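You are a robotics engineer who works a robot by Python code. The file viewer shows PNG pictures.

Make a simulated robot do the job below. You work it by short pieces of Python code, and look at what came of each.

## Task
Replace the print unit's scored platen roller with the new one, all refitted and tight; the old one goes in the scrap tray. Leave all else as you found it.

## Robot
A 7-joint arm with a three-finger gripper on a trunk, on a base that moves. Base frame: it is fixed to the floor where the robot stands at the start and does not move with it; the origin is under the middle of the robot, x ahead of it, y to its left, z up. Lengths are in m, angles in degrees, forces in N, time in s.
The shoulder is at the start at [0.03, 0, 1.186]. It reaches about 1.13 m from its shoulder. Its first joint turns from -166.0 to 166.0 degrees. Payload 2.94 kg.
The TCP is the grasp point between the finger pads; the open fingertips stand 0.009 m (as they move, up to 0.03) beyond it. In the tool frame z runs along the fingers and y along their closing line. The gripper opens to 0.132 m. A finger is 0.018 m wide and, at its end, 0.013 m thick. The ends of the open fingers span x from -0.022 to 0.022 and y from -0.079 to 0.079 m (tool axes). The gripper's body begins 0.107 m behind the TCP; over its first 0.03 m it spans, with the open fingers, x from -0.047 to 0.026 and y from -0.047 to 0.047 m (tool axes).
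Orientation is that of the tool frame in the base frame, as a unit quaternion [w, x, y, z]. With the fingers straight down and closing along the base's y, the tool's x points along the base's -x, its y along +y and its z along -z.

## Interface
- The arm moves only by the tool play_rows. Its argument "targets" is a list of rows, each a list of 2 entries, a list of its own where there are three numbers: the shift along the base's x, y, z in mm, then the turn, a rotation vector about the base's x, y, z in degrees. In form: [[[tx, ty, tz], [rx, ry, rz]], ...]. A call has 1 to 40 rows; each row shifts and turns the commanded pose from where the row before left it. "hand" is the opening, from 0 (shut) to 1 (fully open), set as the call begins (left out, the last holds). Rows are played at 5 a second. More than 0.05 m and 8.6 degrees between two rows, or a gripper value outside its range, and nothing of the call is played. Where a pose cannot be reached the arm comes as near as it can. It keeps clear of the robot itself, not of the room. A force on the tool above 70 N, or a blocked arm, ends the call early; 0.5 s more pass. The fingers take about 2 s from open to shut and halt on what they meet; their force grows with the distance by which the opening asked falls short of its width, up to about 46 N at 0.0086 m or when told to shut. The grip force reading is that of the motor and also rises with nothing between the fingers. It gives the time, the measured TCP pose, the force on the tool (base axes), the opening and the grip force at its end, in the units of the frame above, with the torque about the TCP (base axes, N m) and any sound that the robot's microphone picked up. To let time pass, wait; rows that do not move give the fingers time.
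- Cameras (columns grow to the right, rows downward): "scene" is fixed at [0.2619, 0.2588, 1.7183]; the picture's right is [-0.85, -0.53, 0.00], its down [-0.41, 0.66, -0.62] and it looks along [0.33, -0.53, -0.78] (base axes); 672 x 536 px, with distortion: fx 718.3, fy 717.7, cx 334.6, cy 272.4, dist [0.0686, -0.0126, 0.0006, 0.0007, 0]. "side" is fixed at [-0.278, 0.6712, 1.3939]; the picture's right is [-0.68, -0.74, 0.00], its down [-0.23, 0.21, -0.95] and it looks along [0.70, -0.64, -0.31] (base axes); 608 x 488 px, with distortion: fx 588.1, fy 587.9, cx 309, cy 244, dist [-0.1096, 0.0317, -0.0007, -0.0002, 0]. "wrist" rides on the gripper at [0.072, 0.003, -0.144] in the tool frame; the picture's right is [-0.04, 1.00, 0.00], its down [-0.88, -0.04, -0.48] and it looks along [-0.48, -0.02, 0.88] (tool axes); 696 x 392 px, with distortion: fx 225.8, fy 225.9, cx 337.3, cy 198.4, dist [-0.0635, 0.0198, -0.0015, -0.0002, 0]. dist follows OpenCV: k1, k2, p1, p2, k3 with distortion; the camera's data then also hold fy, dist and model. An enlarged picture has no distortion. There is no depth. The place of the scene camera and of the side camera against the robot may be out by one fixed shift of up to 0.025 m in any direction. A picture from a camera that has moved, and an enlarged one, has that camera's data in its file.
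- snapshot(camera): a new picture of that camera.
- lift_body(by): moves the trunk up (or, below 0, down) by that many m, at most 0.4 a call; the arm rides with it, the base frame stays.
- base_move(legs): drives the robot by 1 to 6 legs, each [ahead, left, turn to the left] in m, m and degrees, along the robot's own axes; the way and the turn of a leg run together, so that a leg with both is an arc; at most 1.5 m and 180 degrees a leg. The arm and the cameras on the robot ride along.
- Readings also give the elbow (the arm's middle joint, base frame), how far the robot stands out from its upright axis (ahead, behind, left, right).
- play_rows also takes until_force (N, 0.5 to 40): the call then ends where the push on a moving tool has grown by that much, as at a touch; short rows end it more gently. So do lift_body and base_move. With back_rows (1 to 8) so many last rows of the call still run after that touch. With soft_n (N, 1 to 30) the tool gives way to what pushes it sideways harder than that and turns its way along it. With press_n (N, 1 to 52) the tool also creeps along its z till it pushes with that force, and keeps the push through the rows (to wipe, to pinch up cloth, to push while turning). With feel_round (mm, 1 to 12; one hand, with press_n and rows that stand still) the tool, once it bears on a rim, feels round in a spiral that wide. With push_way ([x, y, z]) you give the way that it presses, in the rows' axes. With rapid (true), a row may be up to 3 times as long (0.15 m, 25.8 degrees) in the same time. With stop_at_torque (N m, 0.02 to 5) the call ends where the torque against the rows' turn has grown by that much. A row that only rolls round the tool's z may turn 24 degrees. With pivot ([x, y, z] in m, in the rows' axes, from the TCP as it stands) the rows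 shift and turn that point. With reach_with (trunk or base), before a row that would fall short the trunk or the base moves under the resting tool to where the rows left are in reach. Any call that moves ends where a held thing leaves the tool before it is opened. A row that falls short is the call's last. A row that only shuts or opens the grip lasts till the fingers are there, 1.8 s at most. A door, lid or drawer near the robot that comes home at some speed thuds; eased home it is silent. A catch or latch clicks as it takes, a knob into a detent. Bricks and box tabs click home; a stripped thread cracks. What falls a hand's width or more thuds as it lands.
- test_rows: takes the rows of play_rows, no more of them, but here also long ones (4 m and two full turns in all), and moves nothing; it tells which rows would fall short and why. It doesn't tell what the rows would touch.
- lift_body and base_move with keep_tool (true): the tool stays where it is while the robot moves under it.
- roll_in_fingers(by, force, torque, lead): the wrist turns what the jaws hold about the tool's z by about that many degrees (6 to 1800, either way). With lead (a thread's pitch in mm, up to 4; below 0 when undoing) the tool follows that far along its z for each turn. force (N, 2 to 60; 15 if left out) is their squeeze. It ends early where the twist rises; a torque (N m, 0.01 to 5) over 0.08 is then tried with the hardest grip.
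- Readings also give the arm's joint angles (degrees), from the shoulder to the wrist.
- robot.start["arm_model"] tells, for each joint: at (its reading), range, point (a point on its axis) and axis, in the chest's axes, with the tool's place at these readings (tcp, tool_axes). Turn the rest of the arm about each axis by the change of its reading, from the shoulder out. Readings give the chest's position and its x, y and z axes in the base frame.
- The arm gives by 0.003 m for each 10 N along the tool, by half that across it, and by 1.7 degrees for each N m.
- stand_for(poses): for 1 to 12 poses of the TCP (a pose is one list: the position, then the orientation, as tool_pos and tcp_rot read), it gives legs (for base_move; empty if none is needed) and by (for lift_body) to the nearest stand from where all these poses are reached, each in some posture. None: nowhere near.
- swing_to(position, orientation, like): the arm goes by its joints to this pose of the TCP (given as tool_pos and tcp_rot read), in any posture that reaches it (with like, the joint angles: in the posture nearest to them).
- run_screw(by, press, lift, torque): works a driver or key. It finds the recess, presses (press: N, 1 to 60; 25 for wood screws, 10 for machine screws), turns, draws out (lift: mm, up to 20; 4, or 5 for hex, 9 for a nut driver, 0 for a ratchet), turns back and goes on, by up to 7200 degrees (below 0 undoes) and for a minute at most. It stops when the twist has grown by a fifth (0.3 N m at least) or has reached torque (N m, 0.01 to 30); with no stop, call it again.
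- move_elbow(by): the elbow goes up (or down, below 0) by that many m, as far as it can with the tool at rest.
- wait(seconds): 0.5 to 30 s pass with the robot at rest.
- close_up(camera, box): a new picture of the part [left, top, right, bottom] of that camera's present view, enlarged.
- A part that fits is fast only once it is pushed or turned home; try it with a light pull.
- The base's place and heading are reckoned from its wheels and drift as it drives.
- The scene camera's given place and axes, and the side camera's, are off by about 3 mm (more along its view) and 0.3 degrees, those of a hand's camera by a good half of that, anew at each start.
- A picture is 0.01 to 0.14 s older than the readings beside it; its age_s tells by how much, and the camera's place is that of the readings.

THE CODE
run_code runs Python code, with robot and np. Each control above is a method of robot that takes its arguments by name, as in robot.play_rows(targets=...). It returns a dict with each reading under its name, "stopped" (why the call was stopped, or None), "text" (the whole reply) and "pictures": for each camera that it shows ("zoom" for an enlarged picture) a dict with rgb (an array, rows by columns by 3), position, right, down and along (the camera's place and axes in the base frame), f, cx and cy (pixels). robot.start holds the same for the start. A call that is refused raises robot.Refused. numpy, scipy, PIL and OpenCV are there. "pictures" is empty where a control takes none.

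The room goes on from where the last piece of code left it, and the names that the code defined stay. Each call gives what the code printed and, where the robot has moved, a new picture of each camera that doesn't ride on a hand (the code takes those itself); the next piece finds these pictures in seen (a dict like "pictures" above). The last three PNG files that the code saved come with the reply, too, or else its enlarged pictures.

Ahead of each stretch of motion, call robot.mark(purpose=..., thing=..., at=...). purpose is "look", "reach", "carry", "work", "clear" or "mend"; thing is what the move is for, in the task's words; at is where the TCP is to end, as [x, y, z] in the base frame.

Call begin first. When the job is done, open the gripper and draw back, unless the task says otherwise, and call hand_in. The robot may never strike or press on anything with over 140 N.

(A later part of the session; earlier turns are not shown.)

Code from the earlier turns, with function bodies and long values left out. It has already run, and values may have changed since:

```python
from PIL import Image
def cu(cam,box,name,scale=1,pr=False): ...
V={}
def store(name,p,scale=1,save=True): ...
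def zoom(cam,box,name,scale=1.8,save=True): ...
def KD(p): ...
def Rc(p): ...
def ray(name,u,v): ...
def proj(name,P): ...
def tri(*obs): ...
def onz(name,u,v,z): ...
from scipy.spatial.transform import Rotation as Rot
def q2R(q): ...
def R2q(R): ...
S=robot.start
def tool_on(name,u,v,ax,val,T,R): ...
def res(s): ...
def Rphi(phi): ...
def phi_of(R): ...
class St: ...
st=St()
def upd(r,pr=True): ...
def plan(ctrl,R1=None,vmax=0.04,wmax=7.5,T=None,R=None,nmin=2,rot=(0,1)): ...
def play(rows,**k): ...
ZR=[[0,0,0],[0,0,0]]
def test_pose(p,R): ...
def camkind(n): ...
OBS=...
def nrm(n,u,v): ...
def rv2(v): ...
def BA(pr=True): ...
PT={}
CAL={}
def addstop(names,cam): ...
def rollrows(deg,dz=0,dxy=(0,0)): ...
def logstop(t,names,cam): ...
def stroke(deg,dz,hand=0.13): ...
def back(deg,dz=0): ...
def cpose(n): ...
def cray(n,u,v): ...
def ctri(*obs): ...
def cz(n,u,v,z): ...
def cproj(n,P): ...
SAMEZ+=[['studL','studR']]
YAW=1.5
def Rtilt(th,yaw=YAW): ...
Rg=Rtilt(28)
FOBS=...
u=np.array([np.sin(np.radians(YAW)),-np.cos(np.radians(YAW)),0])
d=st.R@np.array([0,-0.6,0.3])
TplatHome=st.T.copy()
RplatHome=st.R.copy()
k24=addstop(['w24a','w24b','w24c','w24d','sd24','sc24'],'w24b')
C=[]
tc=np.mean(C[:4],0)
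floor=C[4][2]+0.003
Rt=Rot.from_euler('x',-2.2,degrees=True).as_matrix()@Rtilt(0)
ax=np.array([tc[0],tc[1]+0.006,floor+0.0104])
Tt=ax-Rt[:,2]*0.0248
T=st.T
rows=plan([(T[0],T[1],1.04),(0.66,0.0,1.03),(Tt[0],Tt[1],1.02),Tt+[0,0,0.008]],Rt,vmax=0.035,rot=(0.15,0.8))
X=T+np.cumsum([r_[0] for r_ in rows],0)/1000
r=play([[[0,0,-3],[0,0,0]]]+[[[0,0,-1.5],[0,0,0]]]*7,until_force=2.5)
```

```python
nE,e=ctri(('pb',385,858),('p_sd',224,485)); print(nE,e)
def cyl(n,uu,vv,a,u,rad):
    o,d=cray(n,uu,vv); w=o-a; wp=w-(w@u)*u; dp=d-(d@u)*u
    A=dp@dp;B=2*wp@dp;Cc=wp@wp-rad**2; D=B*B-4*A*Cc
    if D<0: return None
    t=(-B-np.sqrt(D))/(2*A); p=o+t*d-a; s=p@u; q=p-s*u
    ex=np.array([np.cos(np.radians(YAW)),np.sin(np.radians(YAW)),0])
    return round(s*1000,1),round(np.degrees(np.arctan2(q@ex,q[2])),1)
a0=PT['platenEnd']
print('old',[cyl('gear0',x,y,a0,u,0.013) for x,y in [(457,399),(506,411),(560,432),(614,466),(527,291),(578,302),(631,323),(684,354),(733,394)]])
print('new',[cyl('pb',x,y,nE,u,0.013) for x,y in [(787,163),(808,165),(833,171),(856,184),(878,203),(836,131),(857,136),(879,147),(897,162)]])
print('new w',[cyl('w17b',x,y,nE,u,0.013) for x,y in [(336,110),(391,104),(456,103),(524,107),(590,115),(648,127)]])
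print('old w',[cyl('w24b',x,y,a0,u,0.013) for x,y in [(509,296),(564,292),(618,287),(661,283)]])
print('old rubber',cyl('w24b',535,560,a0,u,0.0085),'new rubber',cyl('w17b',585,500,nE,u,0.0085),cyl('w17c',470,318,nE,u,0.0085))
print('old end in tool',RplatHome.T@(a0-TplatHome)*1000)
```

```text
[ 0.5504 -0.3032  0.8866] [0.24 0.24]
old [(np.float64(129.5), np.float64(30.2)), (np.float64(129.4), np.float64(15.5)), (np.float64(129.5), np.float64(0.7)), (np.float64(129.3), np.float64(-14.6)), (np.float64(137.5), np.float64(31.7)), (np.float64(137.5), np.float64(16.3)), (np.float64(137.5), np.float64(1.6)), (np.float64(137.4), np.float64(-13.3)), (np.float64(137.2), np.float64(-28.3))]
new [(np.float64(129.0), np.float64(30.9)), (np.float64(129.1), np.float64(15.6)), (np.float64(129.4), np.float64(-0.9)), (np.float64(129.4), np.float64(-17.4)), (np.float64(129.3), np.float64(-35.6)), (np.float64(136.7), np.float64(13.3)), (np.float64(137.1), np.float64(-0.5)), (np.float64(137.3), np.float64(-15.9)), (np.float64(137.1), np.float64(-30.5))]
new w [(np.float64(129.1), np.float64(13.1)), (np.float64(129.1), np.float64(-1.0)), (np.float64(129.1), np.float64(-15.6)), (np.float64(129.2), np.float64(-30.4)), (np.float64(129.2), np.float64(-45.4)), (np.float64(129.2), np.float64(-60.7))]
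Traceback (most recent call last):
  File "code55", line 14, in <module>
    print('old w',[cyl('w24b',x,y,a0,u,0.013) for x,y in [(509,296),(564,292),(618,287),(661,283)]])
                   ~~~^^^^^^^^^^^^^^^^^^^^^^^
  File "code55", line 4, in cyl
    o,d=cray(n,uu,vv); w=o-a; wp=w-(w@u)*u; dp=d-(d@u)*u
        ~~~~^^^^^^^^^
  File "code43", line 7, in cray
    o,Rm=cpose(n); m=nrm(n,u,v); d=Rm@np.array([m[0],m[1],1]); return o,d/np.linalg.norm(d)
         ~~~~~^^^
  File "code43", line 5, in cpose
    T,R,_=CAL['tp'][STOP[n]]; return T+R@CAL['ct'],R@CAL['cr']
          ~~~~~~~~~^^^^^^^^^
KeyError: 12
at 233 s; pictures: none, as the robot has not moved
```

```python
Tn=nE+(TplatHome-a0); hov=Tn-Rg[:,2]*0.022+[0,0.001,0]; print(Tn,hov)
T=st.T
rows=plan([(T[0],T[1],1.04),(0.64,-0.02,1.05),(0.60,-0.30,1.04),hov+[0.025,0,0.07],hov],Rg,vmax=0.04,rot=(0.2,0.9))
print(len(rows),robot.test_rows(targets=rows)['text']); X=T+np.cumsum([r_[0] for r_ in rows],0)/1000; print(X)
assert all(x[2]>0.995 for x in X if -0.27<x[1]<-0.02)
robot.mark(purpose="clear",thing="scored platen roller",at=[float(T[0]),float(T[1]),0.95])
r=play([ZR],hand=0.19)
robot.mark(purpose="reach",thing="new platen roller",at=[float(a) for a in Tn])
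r=play(rows)
zoom('wrist',[285,70,401,136],'w27b'); zoom('wrist',[285,180,401,246],'w27c'); zoom('side',[360,235,430,291],'sd27',2);
```

```text
[ 0.5639 -0.37    0.9087] [ 0.5742 -0.3687  0.9281]
17 every row is in reach
[[ 0.7796  0.0297  0.9075]
 [ 0.7768  0.0285  0.9306]
 [ 0.7639  0.0204  0.9662]
 [ 0.7432  0.0025  0.9935]
 [ 0.7204 -0.0235  1.0111]
 [ 0.6989 -0.0541  1.0215]
 [ 0.6796 -0.0874  1.0272]
 [ 0.6625 -0.1223  1.0294]
 [ 0.6474 -0.1581  1.029 ]
 [ 0.634  -0.1946  1.0262]
 [ 0.6223 -0.2313  1.0211]
 [ 0.6118 -0.2679  1.0132]
 [ 0.6024 -0.3039  1.0018]
 [ 0.5935 -0.3375  0.9844]
 [ 0.5838 -0.3625  0.9568]
 [ 0.5768 -0.3684  0.9354]
 [ 0.5742 -0.3687  0.9281]]
t=233.5 T=[0.7803 0.0303 0.8998] phi=-178.38 zax=[-0.0008 -0.041  -0.9992] F=[-0.5  0.3 -0.4] M=[0.01 0.01 0.02] gap=0.0255 gf=0.0 stop=None j7=-86.9
t=238.1 T=[ 0.5743 -0.3694  0.9266] phi=-178.28 zax=[-0.473  -0.0168 -0.8809] F=[ 0.4 -0.3  0. ] M=[0.02 0.   0.  ] gap=0.0255 gf=0.0 stop=None j7=-114.8
at 238 s; pictures: scene, side, w27b.png, w27c.png, sd27.png
```

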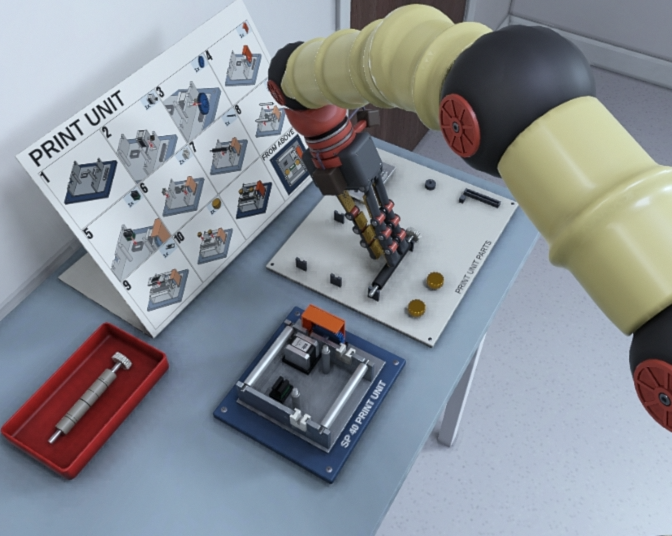

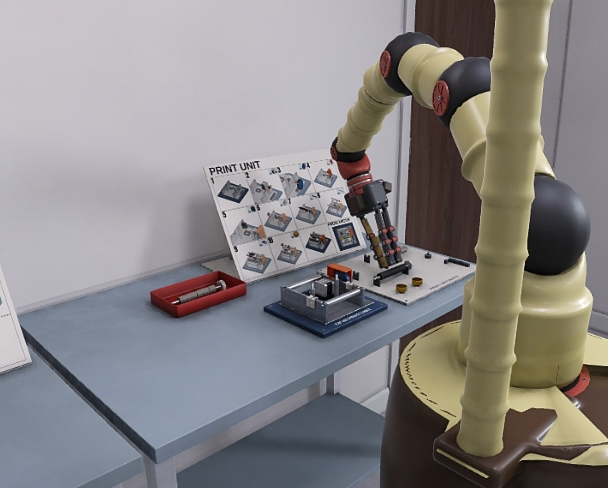

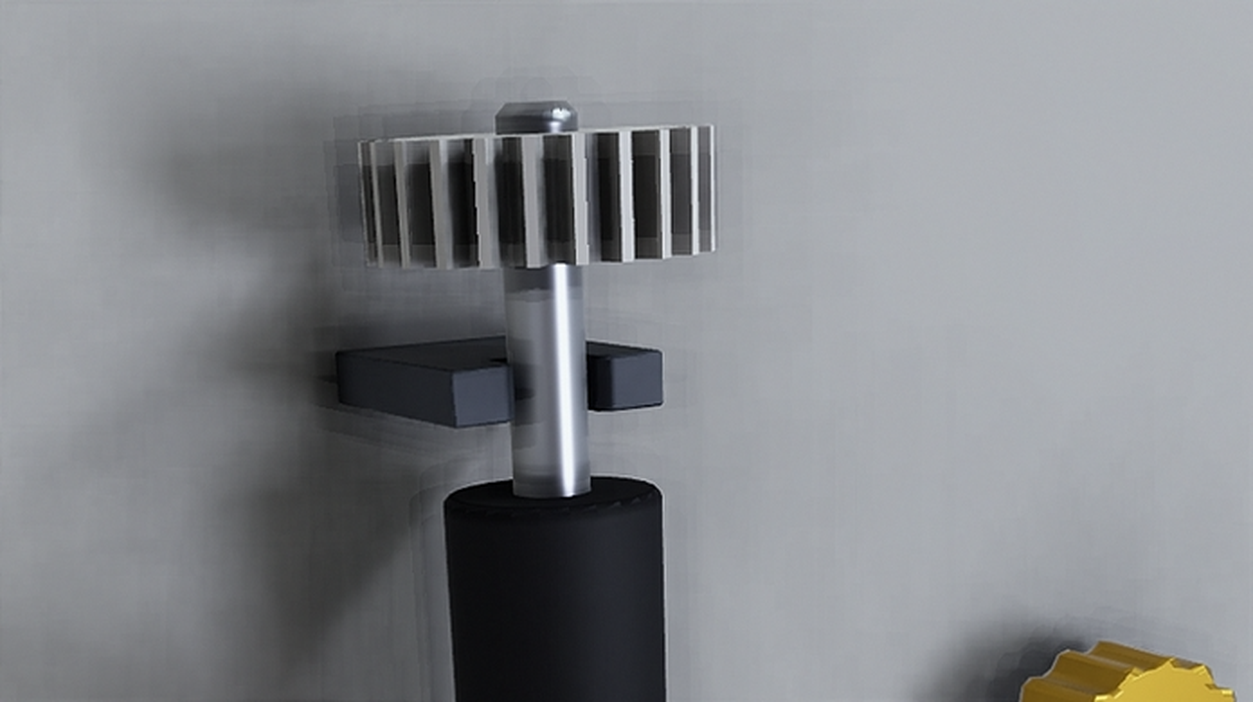

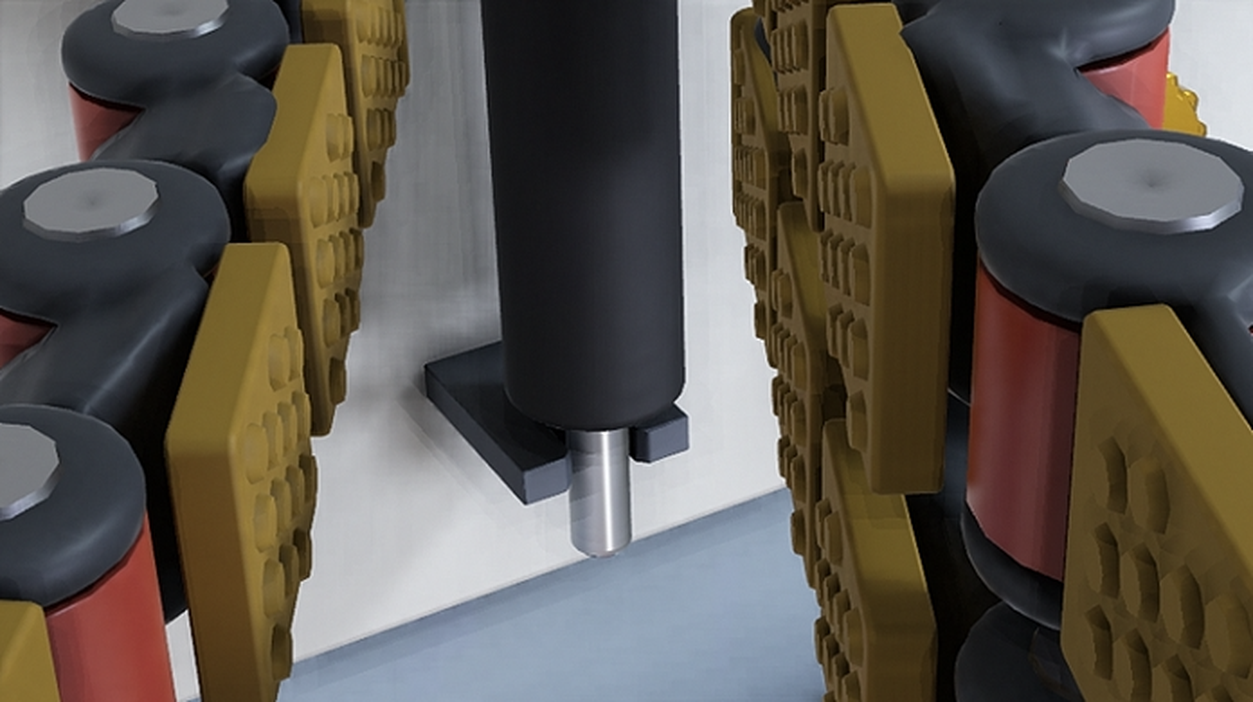

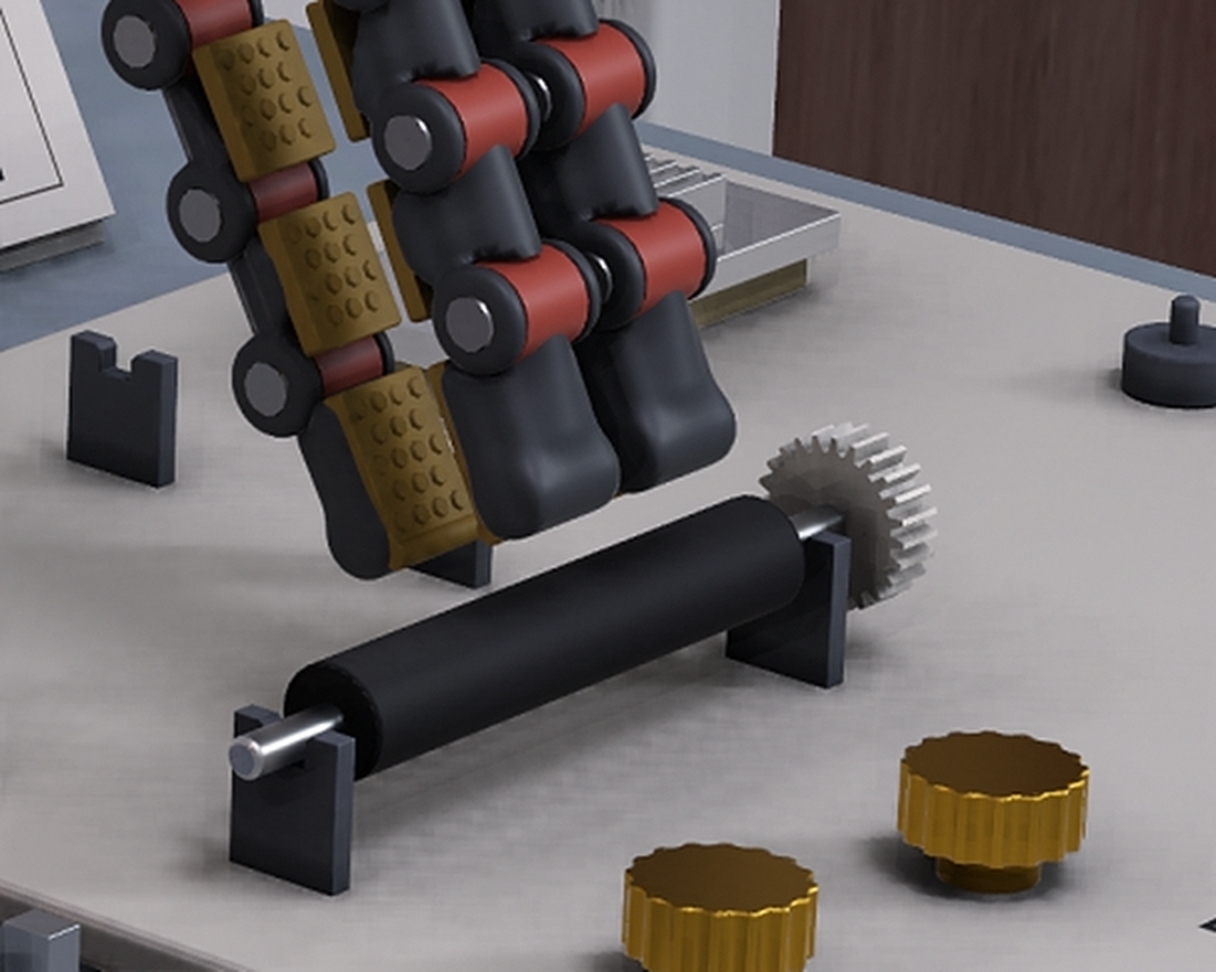

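```python
k27=addstop(['w27b','w27c','sd27'],'w27b')
OBS['crRbt']+=[('w27b',455,428)]; OBS['crRft']+=[('w27b',662,350)]; OBS['crLbt']+=[('w27c',524,504),('sd27',233,712)]; OBS['crLft']+=[('w27c',689,450),('sd27',340,743)]
OBS['newEnd']=[('pb',385,858),('p_sd',224,485),('sd27',243,760)]
OBS['parkR']+=[('sd27',993,765)]
FOBS+=[('sd27',396,572,-.009,-1),('w27c',731,14,-.004,1)]
OBS['wallFRo']+=[('w22b',1026,324),('w24b',1068,330)]
OBS['bRif']=[('w22b',724,490),('w24b',729,518),('gear0',594,781),('sd26',972,521)]
OBS['bRof']=[('w22b',722,311),('w24b',728,315),('gear0',710,606),('sd26',1040,495)]
OBS['bRib']=[('w22b',472,526),('w24b',441,558),('sd26',837,473),('sc21',800,160)]
OBS['bLif']=[('w22c',744,292),('sc26',526,873),('sd26',406,743)]
OBS['bushLob']+=[('w22c',547,473)]; OBS['bushLof']+=[('w22c',746,400)]
SAMEZ+=[['bRif','bRof','bRib','bLif','bushLob','bushLof']]
BA()
T,R,tz=CAL['tp'][k27]; print('new end in tool',R.T@(PT['newEnd']-T)*1000, 'centre',R.T@(PT['newEnd']+u*.066-T)*1000)
T4,R4,_=CAL['tp'][k24]; print('old end in tool',R4.T@(PT['platenEnd']-T4)*1000,T4,R4[:,2],R4[:,0])
for k in ['bRif','bRof','bRib','bLif','bushLob','bushLof','platenEnd','newEnd']: print(k,PT[k])
```

```text
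cost 141.23487301896006 shift [ 0.0026 -0.0095 -0.0079] wrist [ 0.0735  0.0039 -0.143 ] [ 0.0877 -0.0923 -0.0076] inset,gap [0.     0.0003]
stop 0 [ 0.1787 -0.466   1.046 ] [ 0.4747 -0.1988 -0.3175] [-0.0234 -0.008  -0.051 ] tip 0.008212041122779533
stop 1 [ 0.5388 -0.174   1.0056] [ 0.6021 -1.4067  0.3742] [-0.1072  0.0783  0.1833] tip 0.029942052505504215
stop 2 [ 0.5395 -0.1687  0.9735] [-0.307   0.5324  0.6046] [-0.0597  0.0206  0.0426] tip 0.03013225224049267
stop 3 [ 0.5392 -0.1702  0.9758] [-0.0789  0.0182  0.1388] [-0.0805 -0.0442  0.0795] tip 0.026821309767815816
stop 4 [ 0.487  -0.3836  0.9065] [1.2984 0.588  0.2803] [-0.0271  0.059   0.0278] tip 0.029
stop 5 [ 0.5391 -0.1694  0.974 ] [-0.0303 -0.5478 -0.8261] [-0.1104 -0.085   0.0412] tip 0.029253980989057085
stop 6 [ 0.5407 -0.17    0.9776] [-0.9451 -0.0212 -0.0412] [0.039  0.152  0.0238] tip 0.029
stop 7 [ 0.5398 -0.0963  0.9883] [-0.0192 -0.3395 -0.1193] [ 0.0377 -0.1656  0.0223] tip 0.029947381213065262
stop 8 [ 0.5388 -0.1003  0.9749] [0.801  0.4018 1.4189] [-0.0156 -0.0568  0.049 ] tip 0.029652378718881416
stop 9 [ 0.4865 -0.3242  0.9077] [0.087  0.1005 0.7594] [-0.029   0.0792 -0.0264] tip 0.029
stop 10 [ 0.528  -0.1347  0.9711] [-1.678   0.315  -0.4173] [0.0561 0.1719 0.1246] tip 0.029407010923380442
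stop 11 [ 0.5443 -0.1368  0.9512] [-0.2921  0.1323 -0.3439] [ 0.0805  0.1501 -0.064 ] tip 0.029810515511539525
stop 12 [ 0.5324 -0.1355  0.9311] [ 0.3    -0.1539  0.4032] [ 0.0211 -0.0396  0.0667] tip 0.029
stop 13 [ 0.5739 -0.3691  0.9262] [-0.4214  0.2917 -0.3869] [ 0.1301 -0.0092 -0.0111] tip 0.029561368724536987
big [('nutL', 'w1b', array([-3.2,  5.2])), ('crLft', 'pb', array([ 0.4, -3.8])), ('studR', 'w18a', array([-0.8,  4.2]))]
fing [ 1.  -0.3  0.   1.7  2.3 -2.7  2.  -1.6  1.6  1.9  0.3  0.4  1.4 -1.5  0.3  1.7  2.6 -3.3  0.4 -1.5 -4.  -1.5 -2.2  0.9 -0.9  0.5 -1.4  0.6  0.
  1.4 -1.2 -2.8 -2.3  0.4 -0.2 -1.   1.8 -1.   1.1 -4.2  0.5  1.4  0.6  0.8  0.   2.1 -0.2  1.   0.2  1.5 -4.3 -2.6 -2.5 -0.2 -0.4  1.  -2.  -1.
 -0.9 -0.   5.8 -2.5  3.2 -8.   2.9 -0.6  3.1  1.   2.2 -2.9 -0.9 -2.8 -0.6  2.3 -5.  -3.  -2.6  1.5 -3.9  0.  -1.2 -1.8  1.2  0.5 -2.8 -0.5  1.
  1.6 -0.8  1.6 -2.6 -1.5  0.1  1.4  3.5 -1.6 -2.5 -0.2 -0.8 -0.2 -2.7  4.  -2.2 -0.3  1.5 -0.9  6.  -7.2  0.7 -3.7  4.8  2.1  1.8 -0.5  1.8 -2.1
 -0.8 -1.2  7.2 -4.6  1.3 -3. ]
new end in tool [-66.1077   0.0265  45.0627] centre [-0.1085  0.3058 45.2193]
old end in tool [-67.1447   0.0696  25.5487] [ 0.5324 -0.1355  0.9311] [-0.4713 -0.0116 -0.8819] [ 0.0259 -0.9997 -0.0007]
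bRif [ 0.5108 -0.1831  0.9166]
bRof [ 0.5112 -0.1959  0.9166]
bRib [ 0.5327 -0.1825  0.9167]
bLif [ 0.5083 -0.0858  0.9168]
bushLob [ 0.5296 -0.0724  0.9167]
bushLof [ 0.5078 -0.073   0.9167]
platenEnd [ 0.5186 -0.0686  0.9087]
newEnd [ 0.5505 -0.3037  0.8865]
at 238 s; pictures: none, as the robot has not moved
```

```python
d=R@np.array([1.0,0.3,20.0])/1000
r=play(plan([st.T+d*0.5,st.T+d],vmax=0.005),until_force=5)
assert r['stopped'] is None
zoom('wrist',[280,150,396,216],'w28c')
r=play([ZR],hand=0.05)
zoom('wrist',[285,70,401,136],'w28b'); zoom('wrist',[285,200,401,266],'w28d'); Image.fromarray(V['w24d']['rgb']).resize((1253,702)).save('w24d.png')
```

```text
t=240.0 T=[ 0.5638 -0.3695  0.9081] phi=-178.37 zax=[-0.4703 -0.0165 -0.8823] F=[-0.4 -0.1  0.4] M=[-0.03  0.02 -0.02] gap=0.0255 gf=0.1 stop=None j7=-114.5
t=241.1 T=[ 0.5634 -0.3697  0.9081] phi=-178.24 zax=[-0.4731 -0.0141 -0.8809] F=[-0.6  0.   0.2] M=[ 0.01  0.03 -0.01] gap=0.0168 gf=38.5 stop=None j7=-114.5
at 241 s; pictures: scene, side, w28b.png, w28d.png, w24d.png
```

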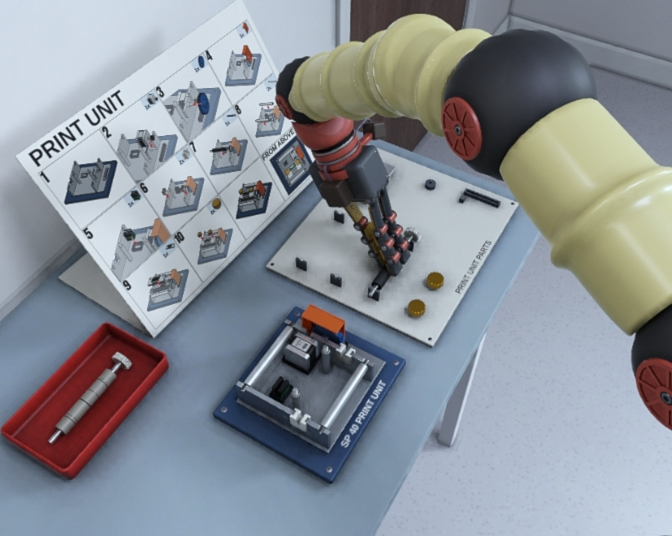

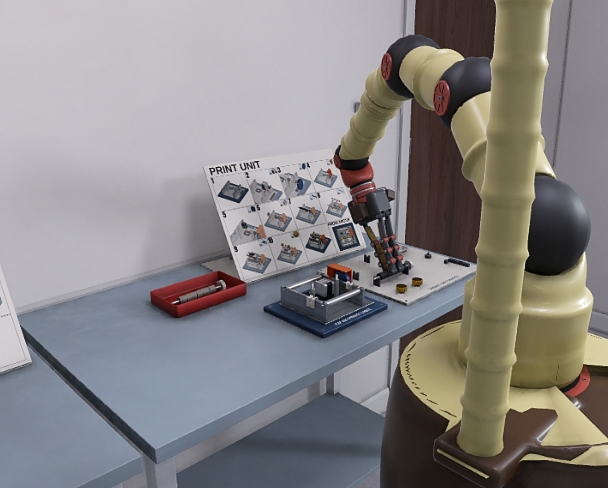

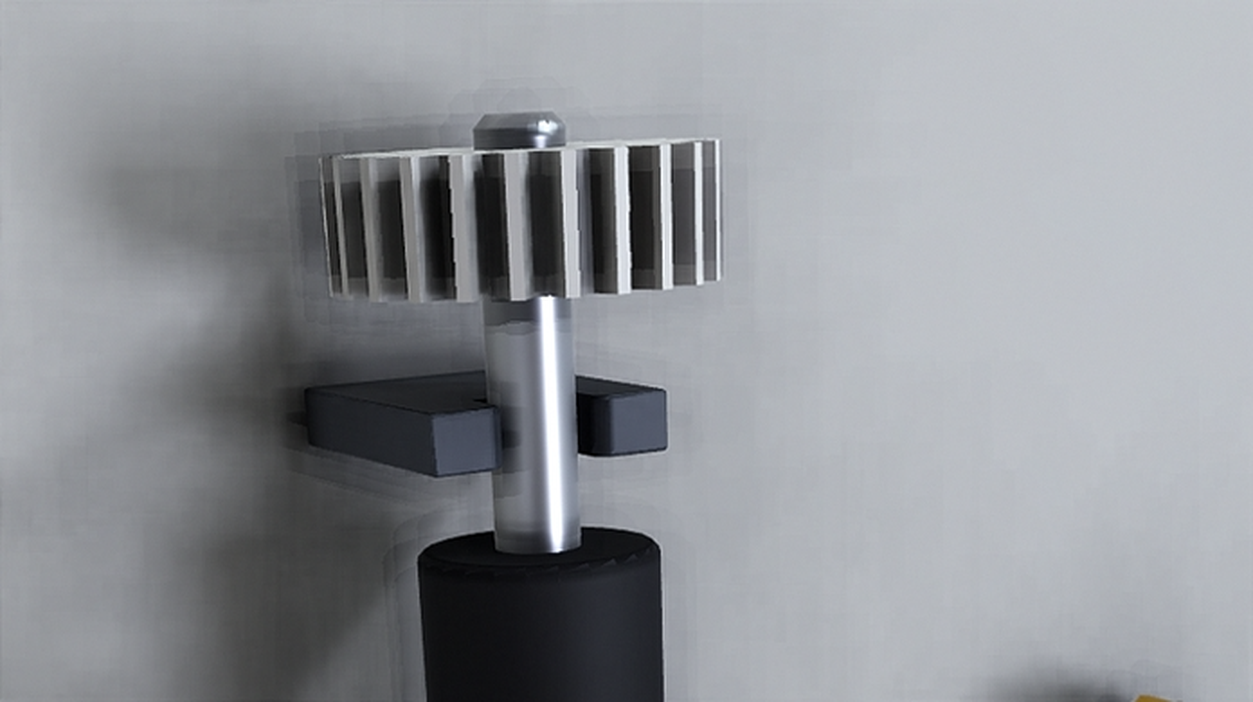

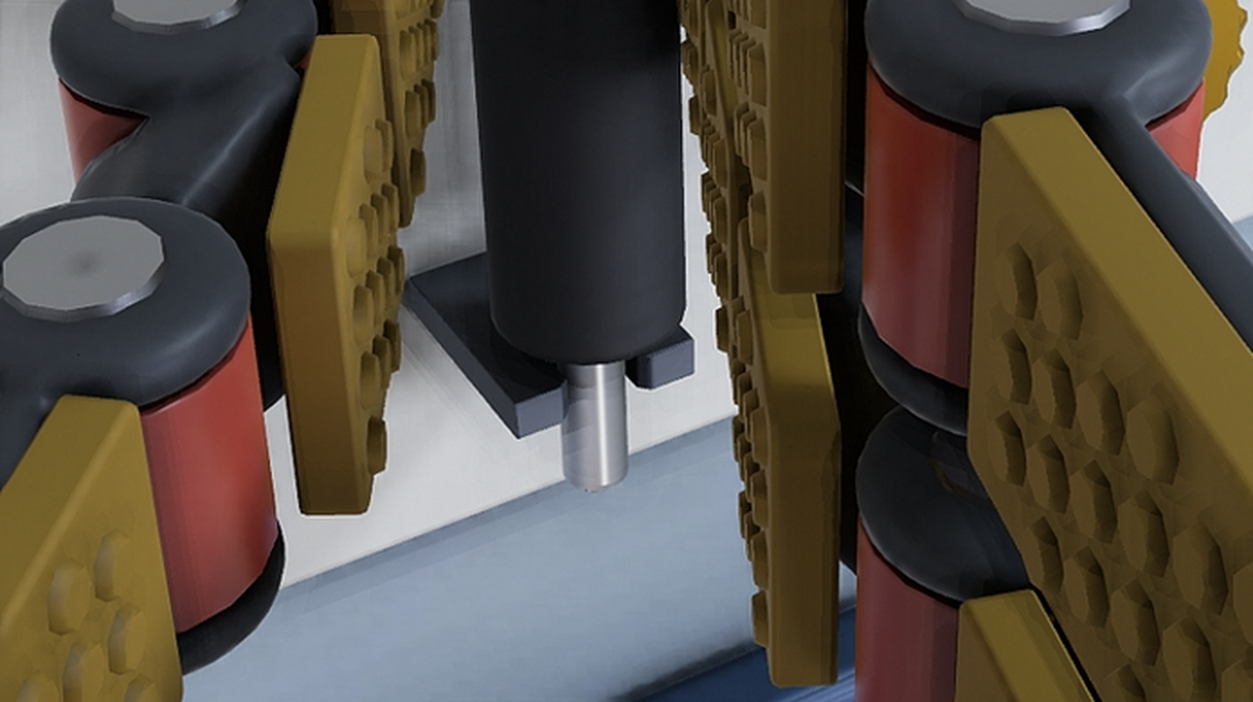

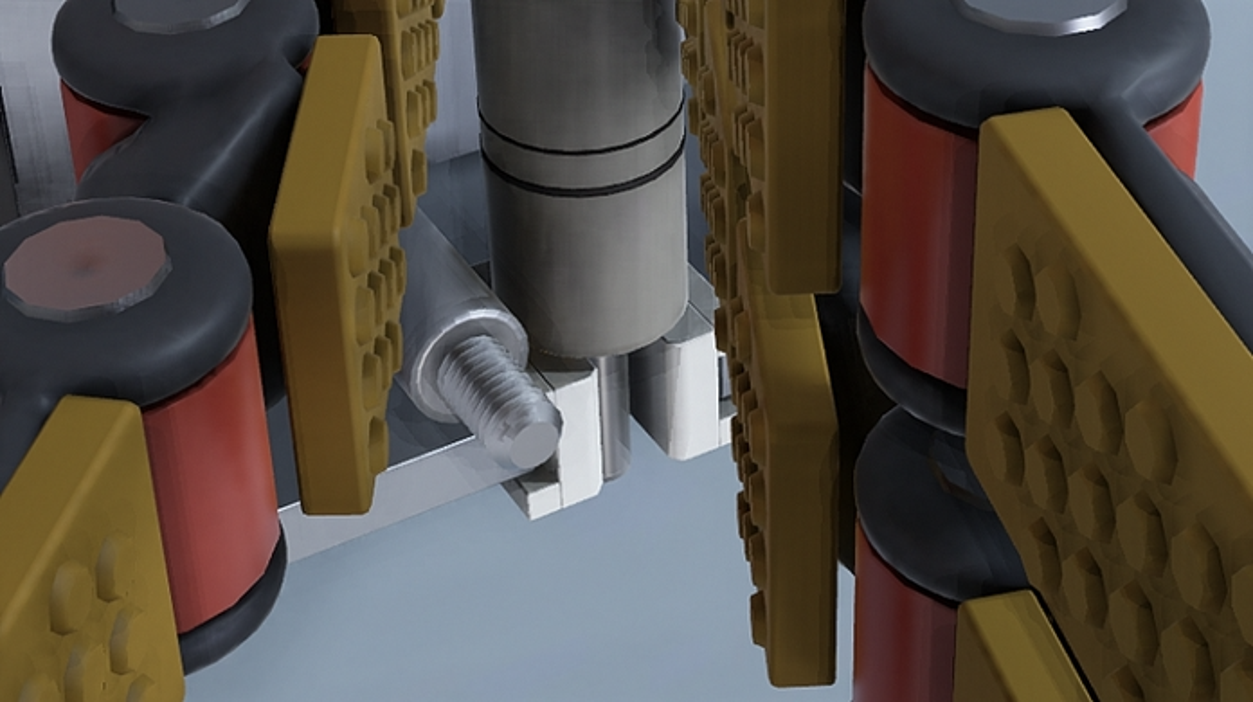

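```python
Tseat=CAL['tp'][k24][0]+np.array([0,-0.0003,0]); Rseat=CAL['tp'][k24][1]
robot.mark(purpose="carry",thing="new platen roller",at=[float(a) for a in Tseat])
T=st.T; hov=Tseat+[-0.0005,-0.001,0.017]
rows=plan([(T[0],T[1],1.0),(0.55,-0.33,1.03),(hov[0]-0.012,hov[1],1.06),(hov[0]-0.004,hov[1],1.03),hov],Rg,vmax=0.028)
X=T+np.cumsum([r_[0] for r_ in rows],0)/1000; print(X)
assert all(x[2]>0.985 for x in X if -0.32<x[1]<-0.145)
r=play(rows)
zoom('wrist',[285,70,401,136],'w29b'); zoom('wrist',[285,200,401,266],'w29d'); zoom('side',[295,255,365,311],'sd29',2); zoom('scene',[262,335,374,425],'sc29',save=False);
```

```text
[[ 0.5634 -0.3696  0.9134]
 [ 0.5631 -0.3686  0.9293]
 [ 0.5615 -0.3626  0.955 ]
 [ 0.5585 -0.3494  0.9777]
 [ 0.5545 -0.3303  0.9955]
 [ 0.5502 -0.3077  1.0087]
 [ 0.5459 -0.2834  1.0184]
 [ 0.5418 -0.2581  1.0252]
 [ 0.5378 -0.2323  1.0294]
 [ 0.5342 -0.206   1.0306]
 [ 0.5311 -0.1799  1.0276]
 [ 0.5292 -0.156   1.0169]
 [ 0.5293 -0.1411  0.9954]
 [ 0.5307 -0.1371  0.9693]
 [ 0.5316 -0.1368  0.9534]
 [ 0.5319 -0.1368  0.9481]]
t=245.2 T=[ 0.5321 -0.1372  0.9487] phi=-178.56 zax=[-0.4629 -0.0099 -0.8864] F=[-0.6  0.6 -1.3] M=[ 0.03 -0.02  0.  ] gap=0.0168 gf=38.6 stop=None j7=-99.8
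at 245 s; pictures: scene, side, w29b.png, w29d.png, sd29.png
```

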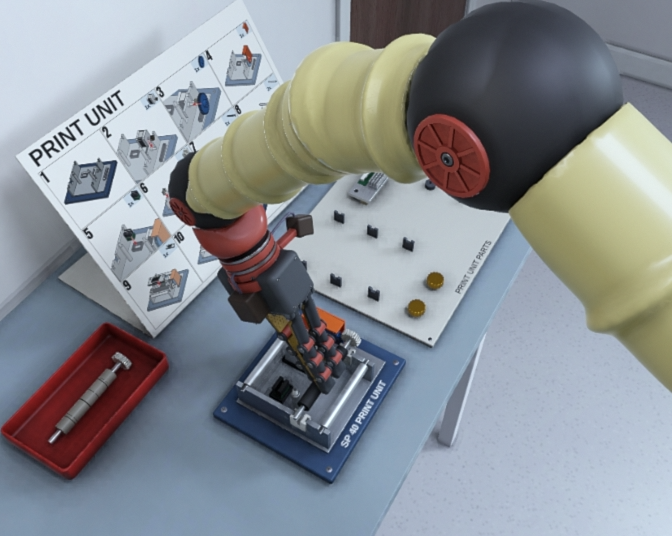

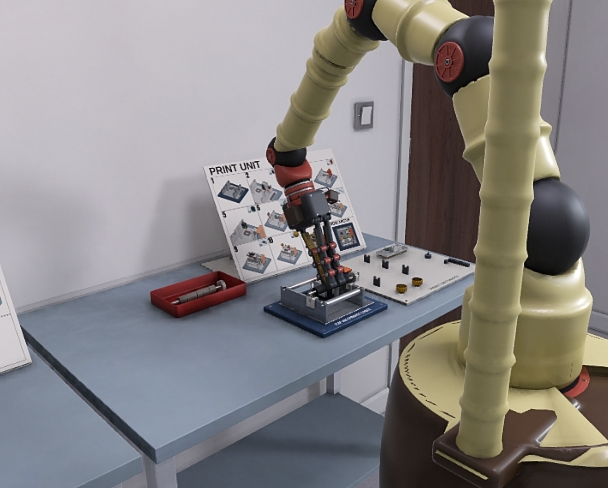

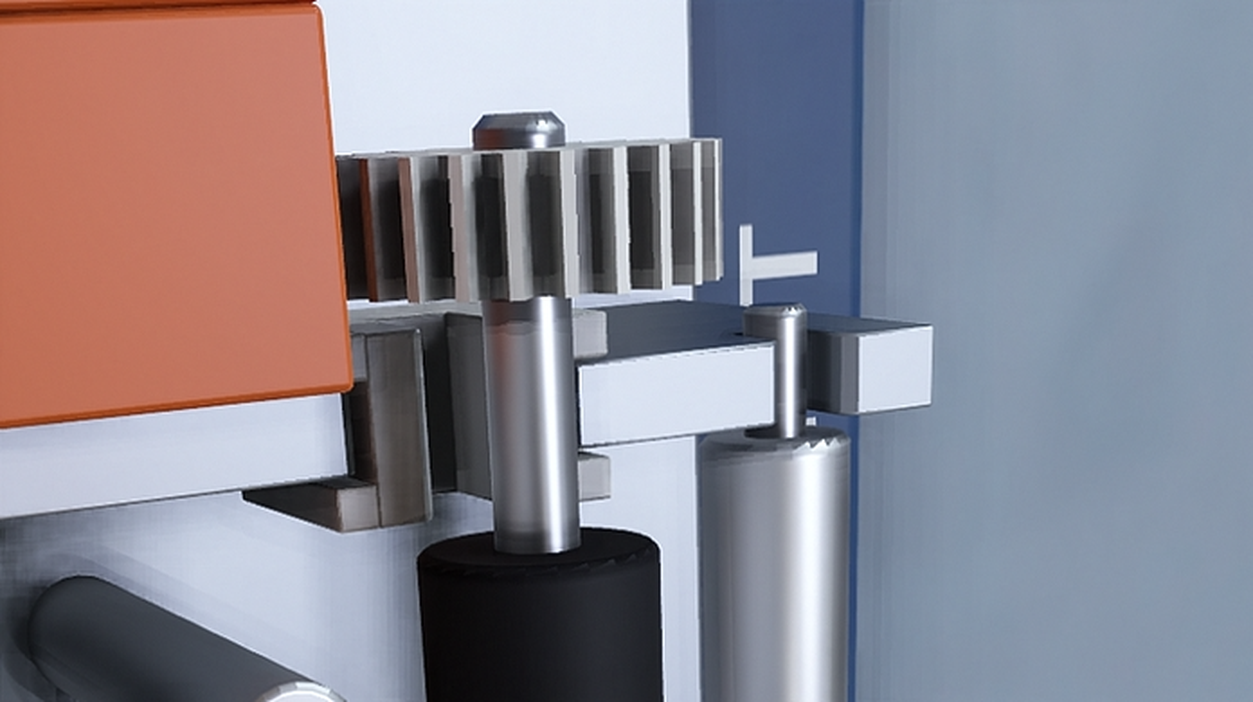

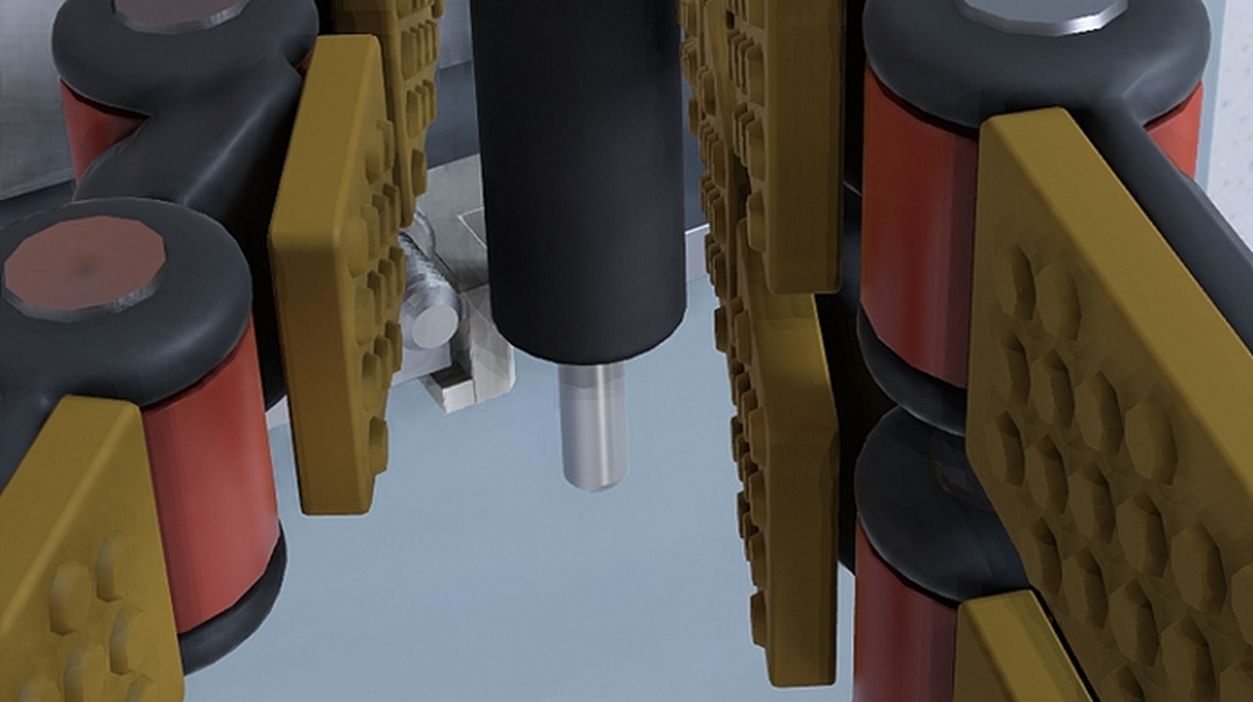

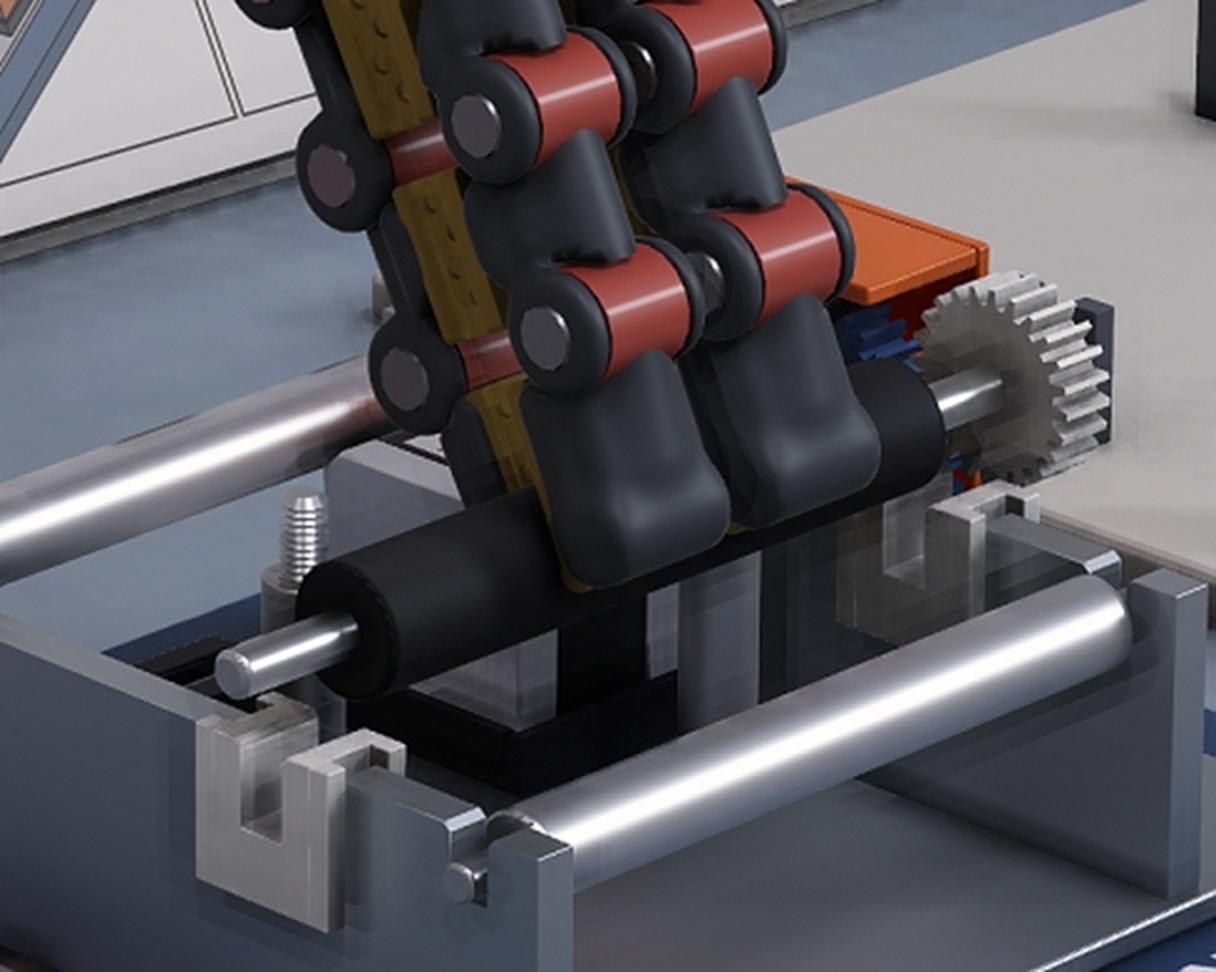

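```python
k29=addstop(['w29b','w29d','sd29','sc29'],'w29b')
OBS['wallFRo']+=[('w29b',933,325)]; OBS['bRif']+=[('w29b',610,497)]; OBS['bRof']+=[('w29b',606,311)]; OBS['bRib']+=[('w29b',341,531)]
OBS['bushLob']+=[('w29d',445,414),('w24d',531,519)]; OBS['studL']+=[('w29d',435,328),('w24d',536,444),('w22c',549,381)]
BA(False)
T,R,_=CAL['tp'][k29]; T4,R4,_=CAL['tp'][k24]
print(T,T4,(T-T4)*1000,np.degrees(Rot.from_matrix(R@R4.T).as_rotvec()))
for s in (0.010,0.121):
    p=PT['platenEnd']+u*s; q=R4.T@(p-T4)+[-0.0004,0.0001,0]; print(s,(T+R@q-p)*1000)
Image.fromarray(V['sc29']['rgb']).resize((1210,968),Image.LANCZOS).save('sc29.png')
```

```text
[ 0.5324 -0.1362  0.9484] [ 0.5325 -0.1356  0.9312] [-0.1173 -0.6078 17.2262] [ 0.1055 -0.4475  0.0047]
0.01 [-0.0458 -0.1701 17.2722]
0.121 [-0.036  -0.1697 17.0907]
at 245 s; pictures: sc29.png
```

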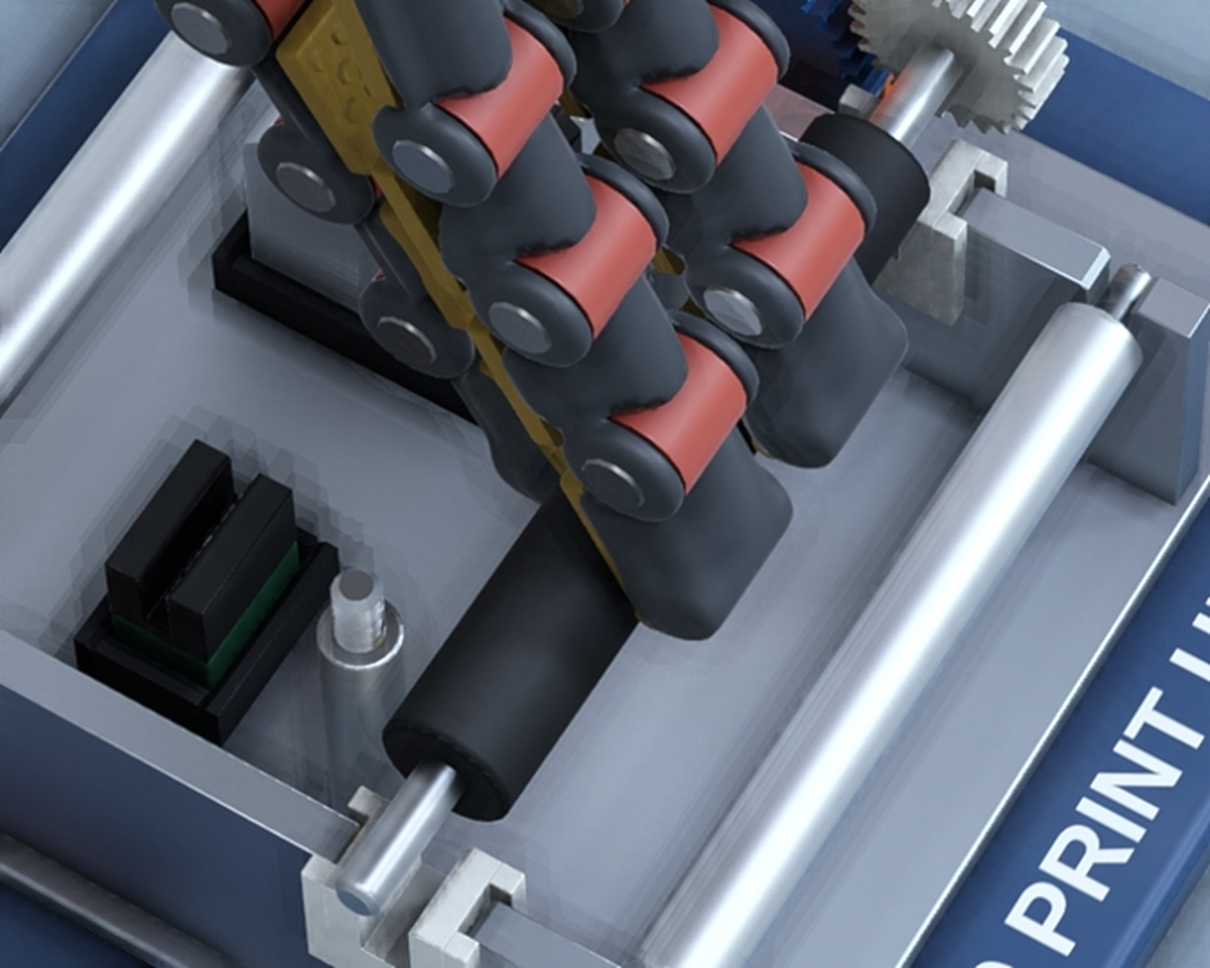

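```python
P,e=ctri(('sc29',356,896),('sd29',232,673)); print((P-PT['platenEnd'])*1000,e)
assert np.linalg.norm((P-PT['platenEnd'])[:2])<0.001
r=play([[[0,0.05,-1.5],[0,0.1,0]]]+[[[0,0.03,-2.5],[0,0.08,0]]]*4+[[[0,0,-1.5],[0,0,0]]]*7,until_force=6); print(r['text'])
zoom('wrist',[285,70,401,136],'w30b'); zoom('side',[295,255,365,311],'sd30',2); zoom('scene',[326,325,376,365],'gear2');
```

```text
[ 1.0979 -0.3719 18.3385] [0.17 0.17]
Traceback (most recent call last):
  File "code61", line 3, in <module>
    assert np.linalg.norm((P-PT['platenEnd'])[:2])<0.001
           ^^^^^^^^^^^^^^^^^^^^^^^^^^^^^^^^^^^^^^^^^^^^^
AssertionError
at 245 s; pictures: none, as the robot has not moved
```

```python
from PIL import ImageDraw
def overlay(n,circs,box,name,k=3,extra=()):
    p=V[n]; im=Image.fromarray(p['rgb']).resize((int(round(p['rgb'].shape[1]*p['sx']))*k,int(round(p['rgb'].shape[0]*p['sy']))*k),Image.LANCZOS); dr=ImageDraw.Draw(im)
    for c,ax,rad,col in circs:
        ax=np.array(ax,float); e1=np.cross(ax,[0.3,0.2,0.9] if abs(ax[2])<0.9 else [1,0,0]); e1/=np.linalg.norm(e1); e2=np.cross(ax,e1); t=np.linspace(0,2*np.pi,40)
        uv=(cproj(n,c+rad*(np.outer(np.cos(t),e1)+np.outer(np.sin(t),e2)))+.5)*k-.5; dr.line([tuple(a) for a in uv],fill=col,width=1)
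    im=im.crop([b*k for b in box]); 
    if name: im.save(name+'.png')
    return im
def hcat(ims,name):
    W=sum(i.width for i in ims); H=max(i.height for i in ims); o=Image.new('RGB',(W,H)); x=0
    for i in ims: o.paste(i,(x,0)); x+=i.width
    o.save(name+'.png')
a0=PT['platenEnd']; a1=a0+[0,-0.0002,0.0173]
cs=lambda a:[(a,u,0.0022,'red'),(a+u*0.0008,u,0.003,'red'),(a+u*0.0185,u,0.0085,'lime')]
hcat([overlay('u_sc2',cs(a0),(440,400,660,640),None),overlay('sc29',cs(a1),(310,700,530,940),None)],'o1')
hcat([overlay('u_sd2',cs(a0),(190,690,410,880),None),overlay('sd29',cs(a1),(190,540,410,730),None)],'o2')
cs=lambda a:[(a+u*0.1293,u,0.013,'red'),(a+u*0.1293,u,0.003,'red'),(a+u*0.1125,u,0.0085,'lime')]
hcat([overlay('sc29',cs(a1),(780,0,1080,240),None,k=2),overlay('sd29',cs(a1),(840,250,1140,510),None,k=2)],'o3')
```

```text
at 245 s; pictures: o1.png, o2.png, o3.png
```

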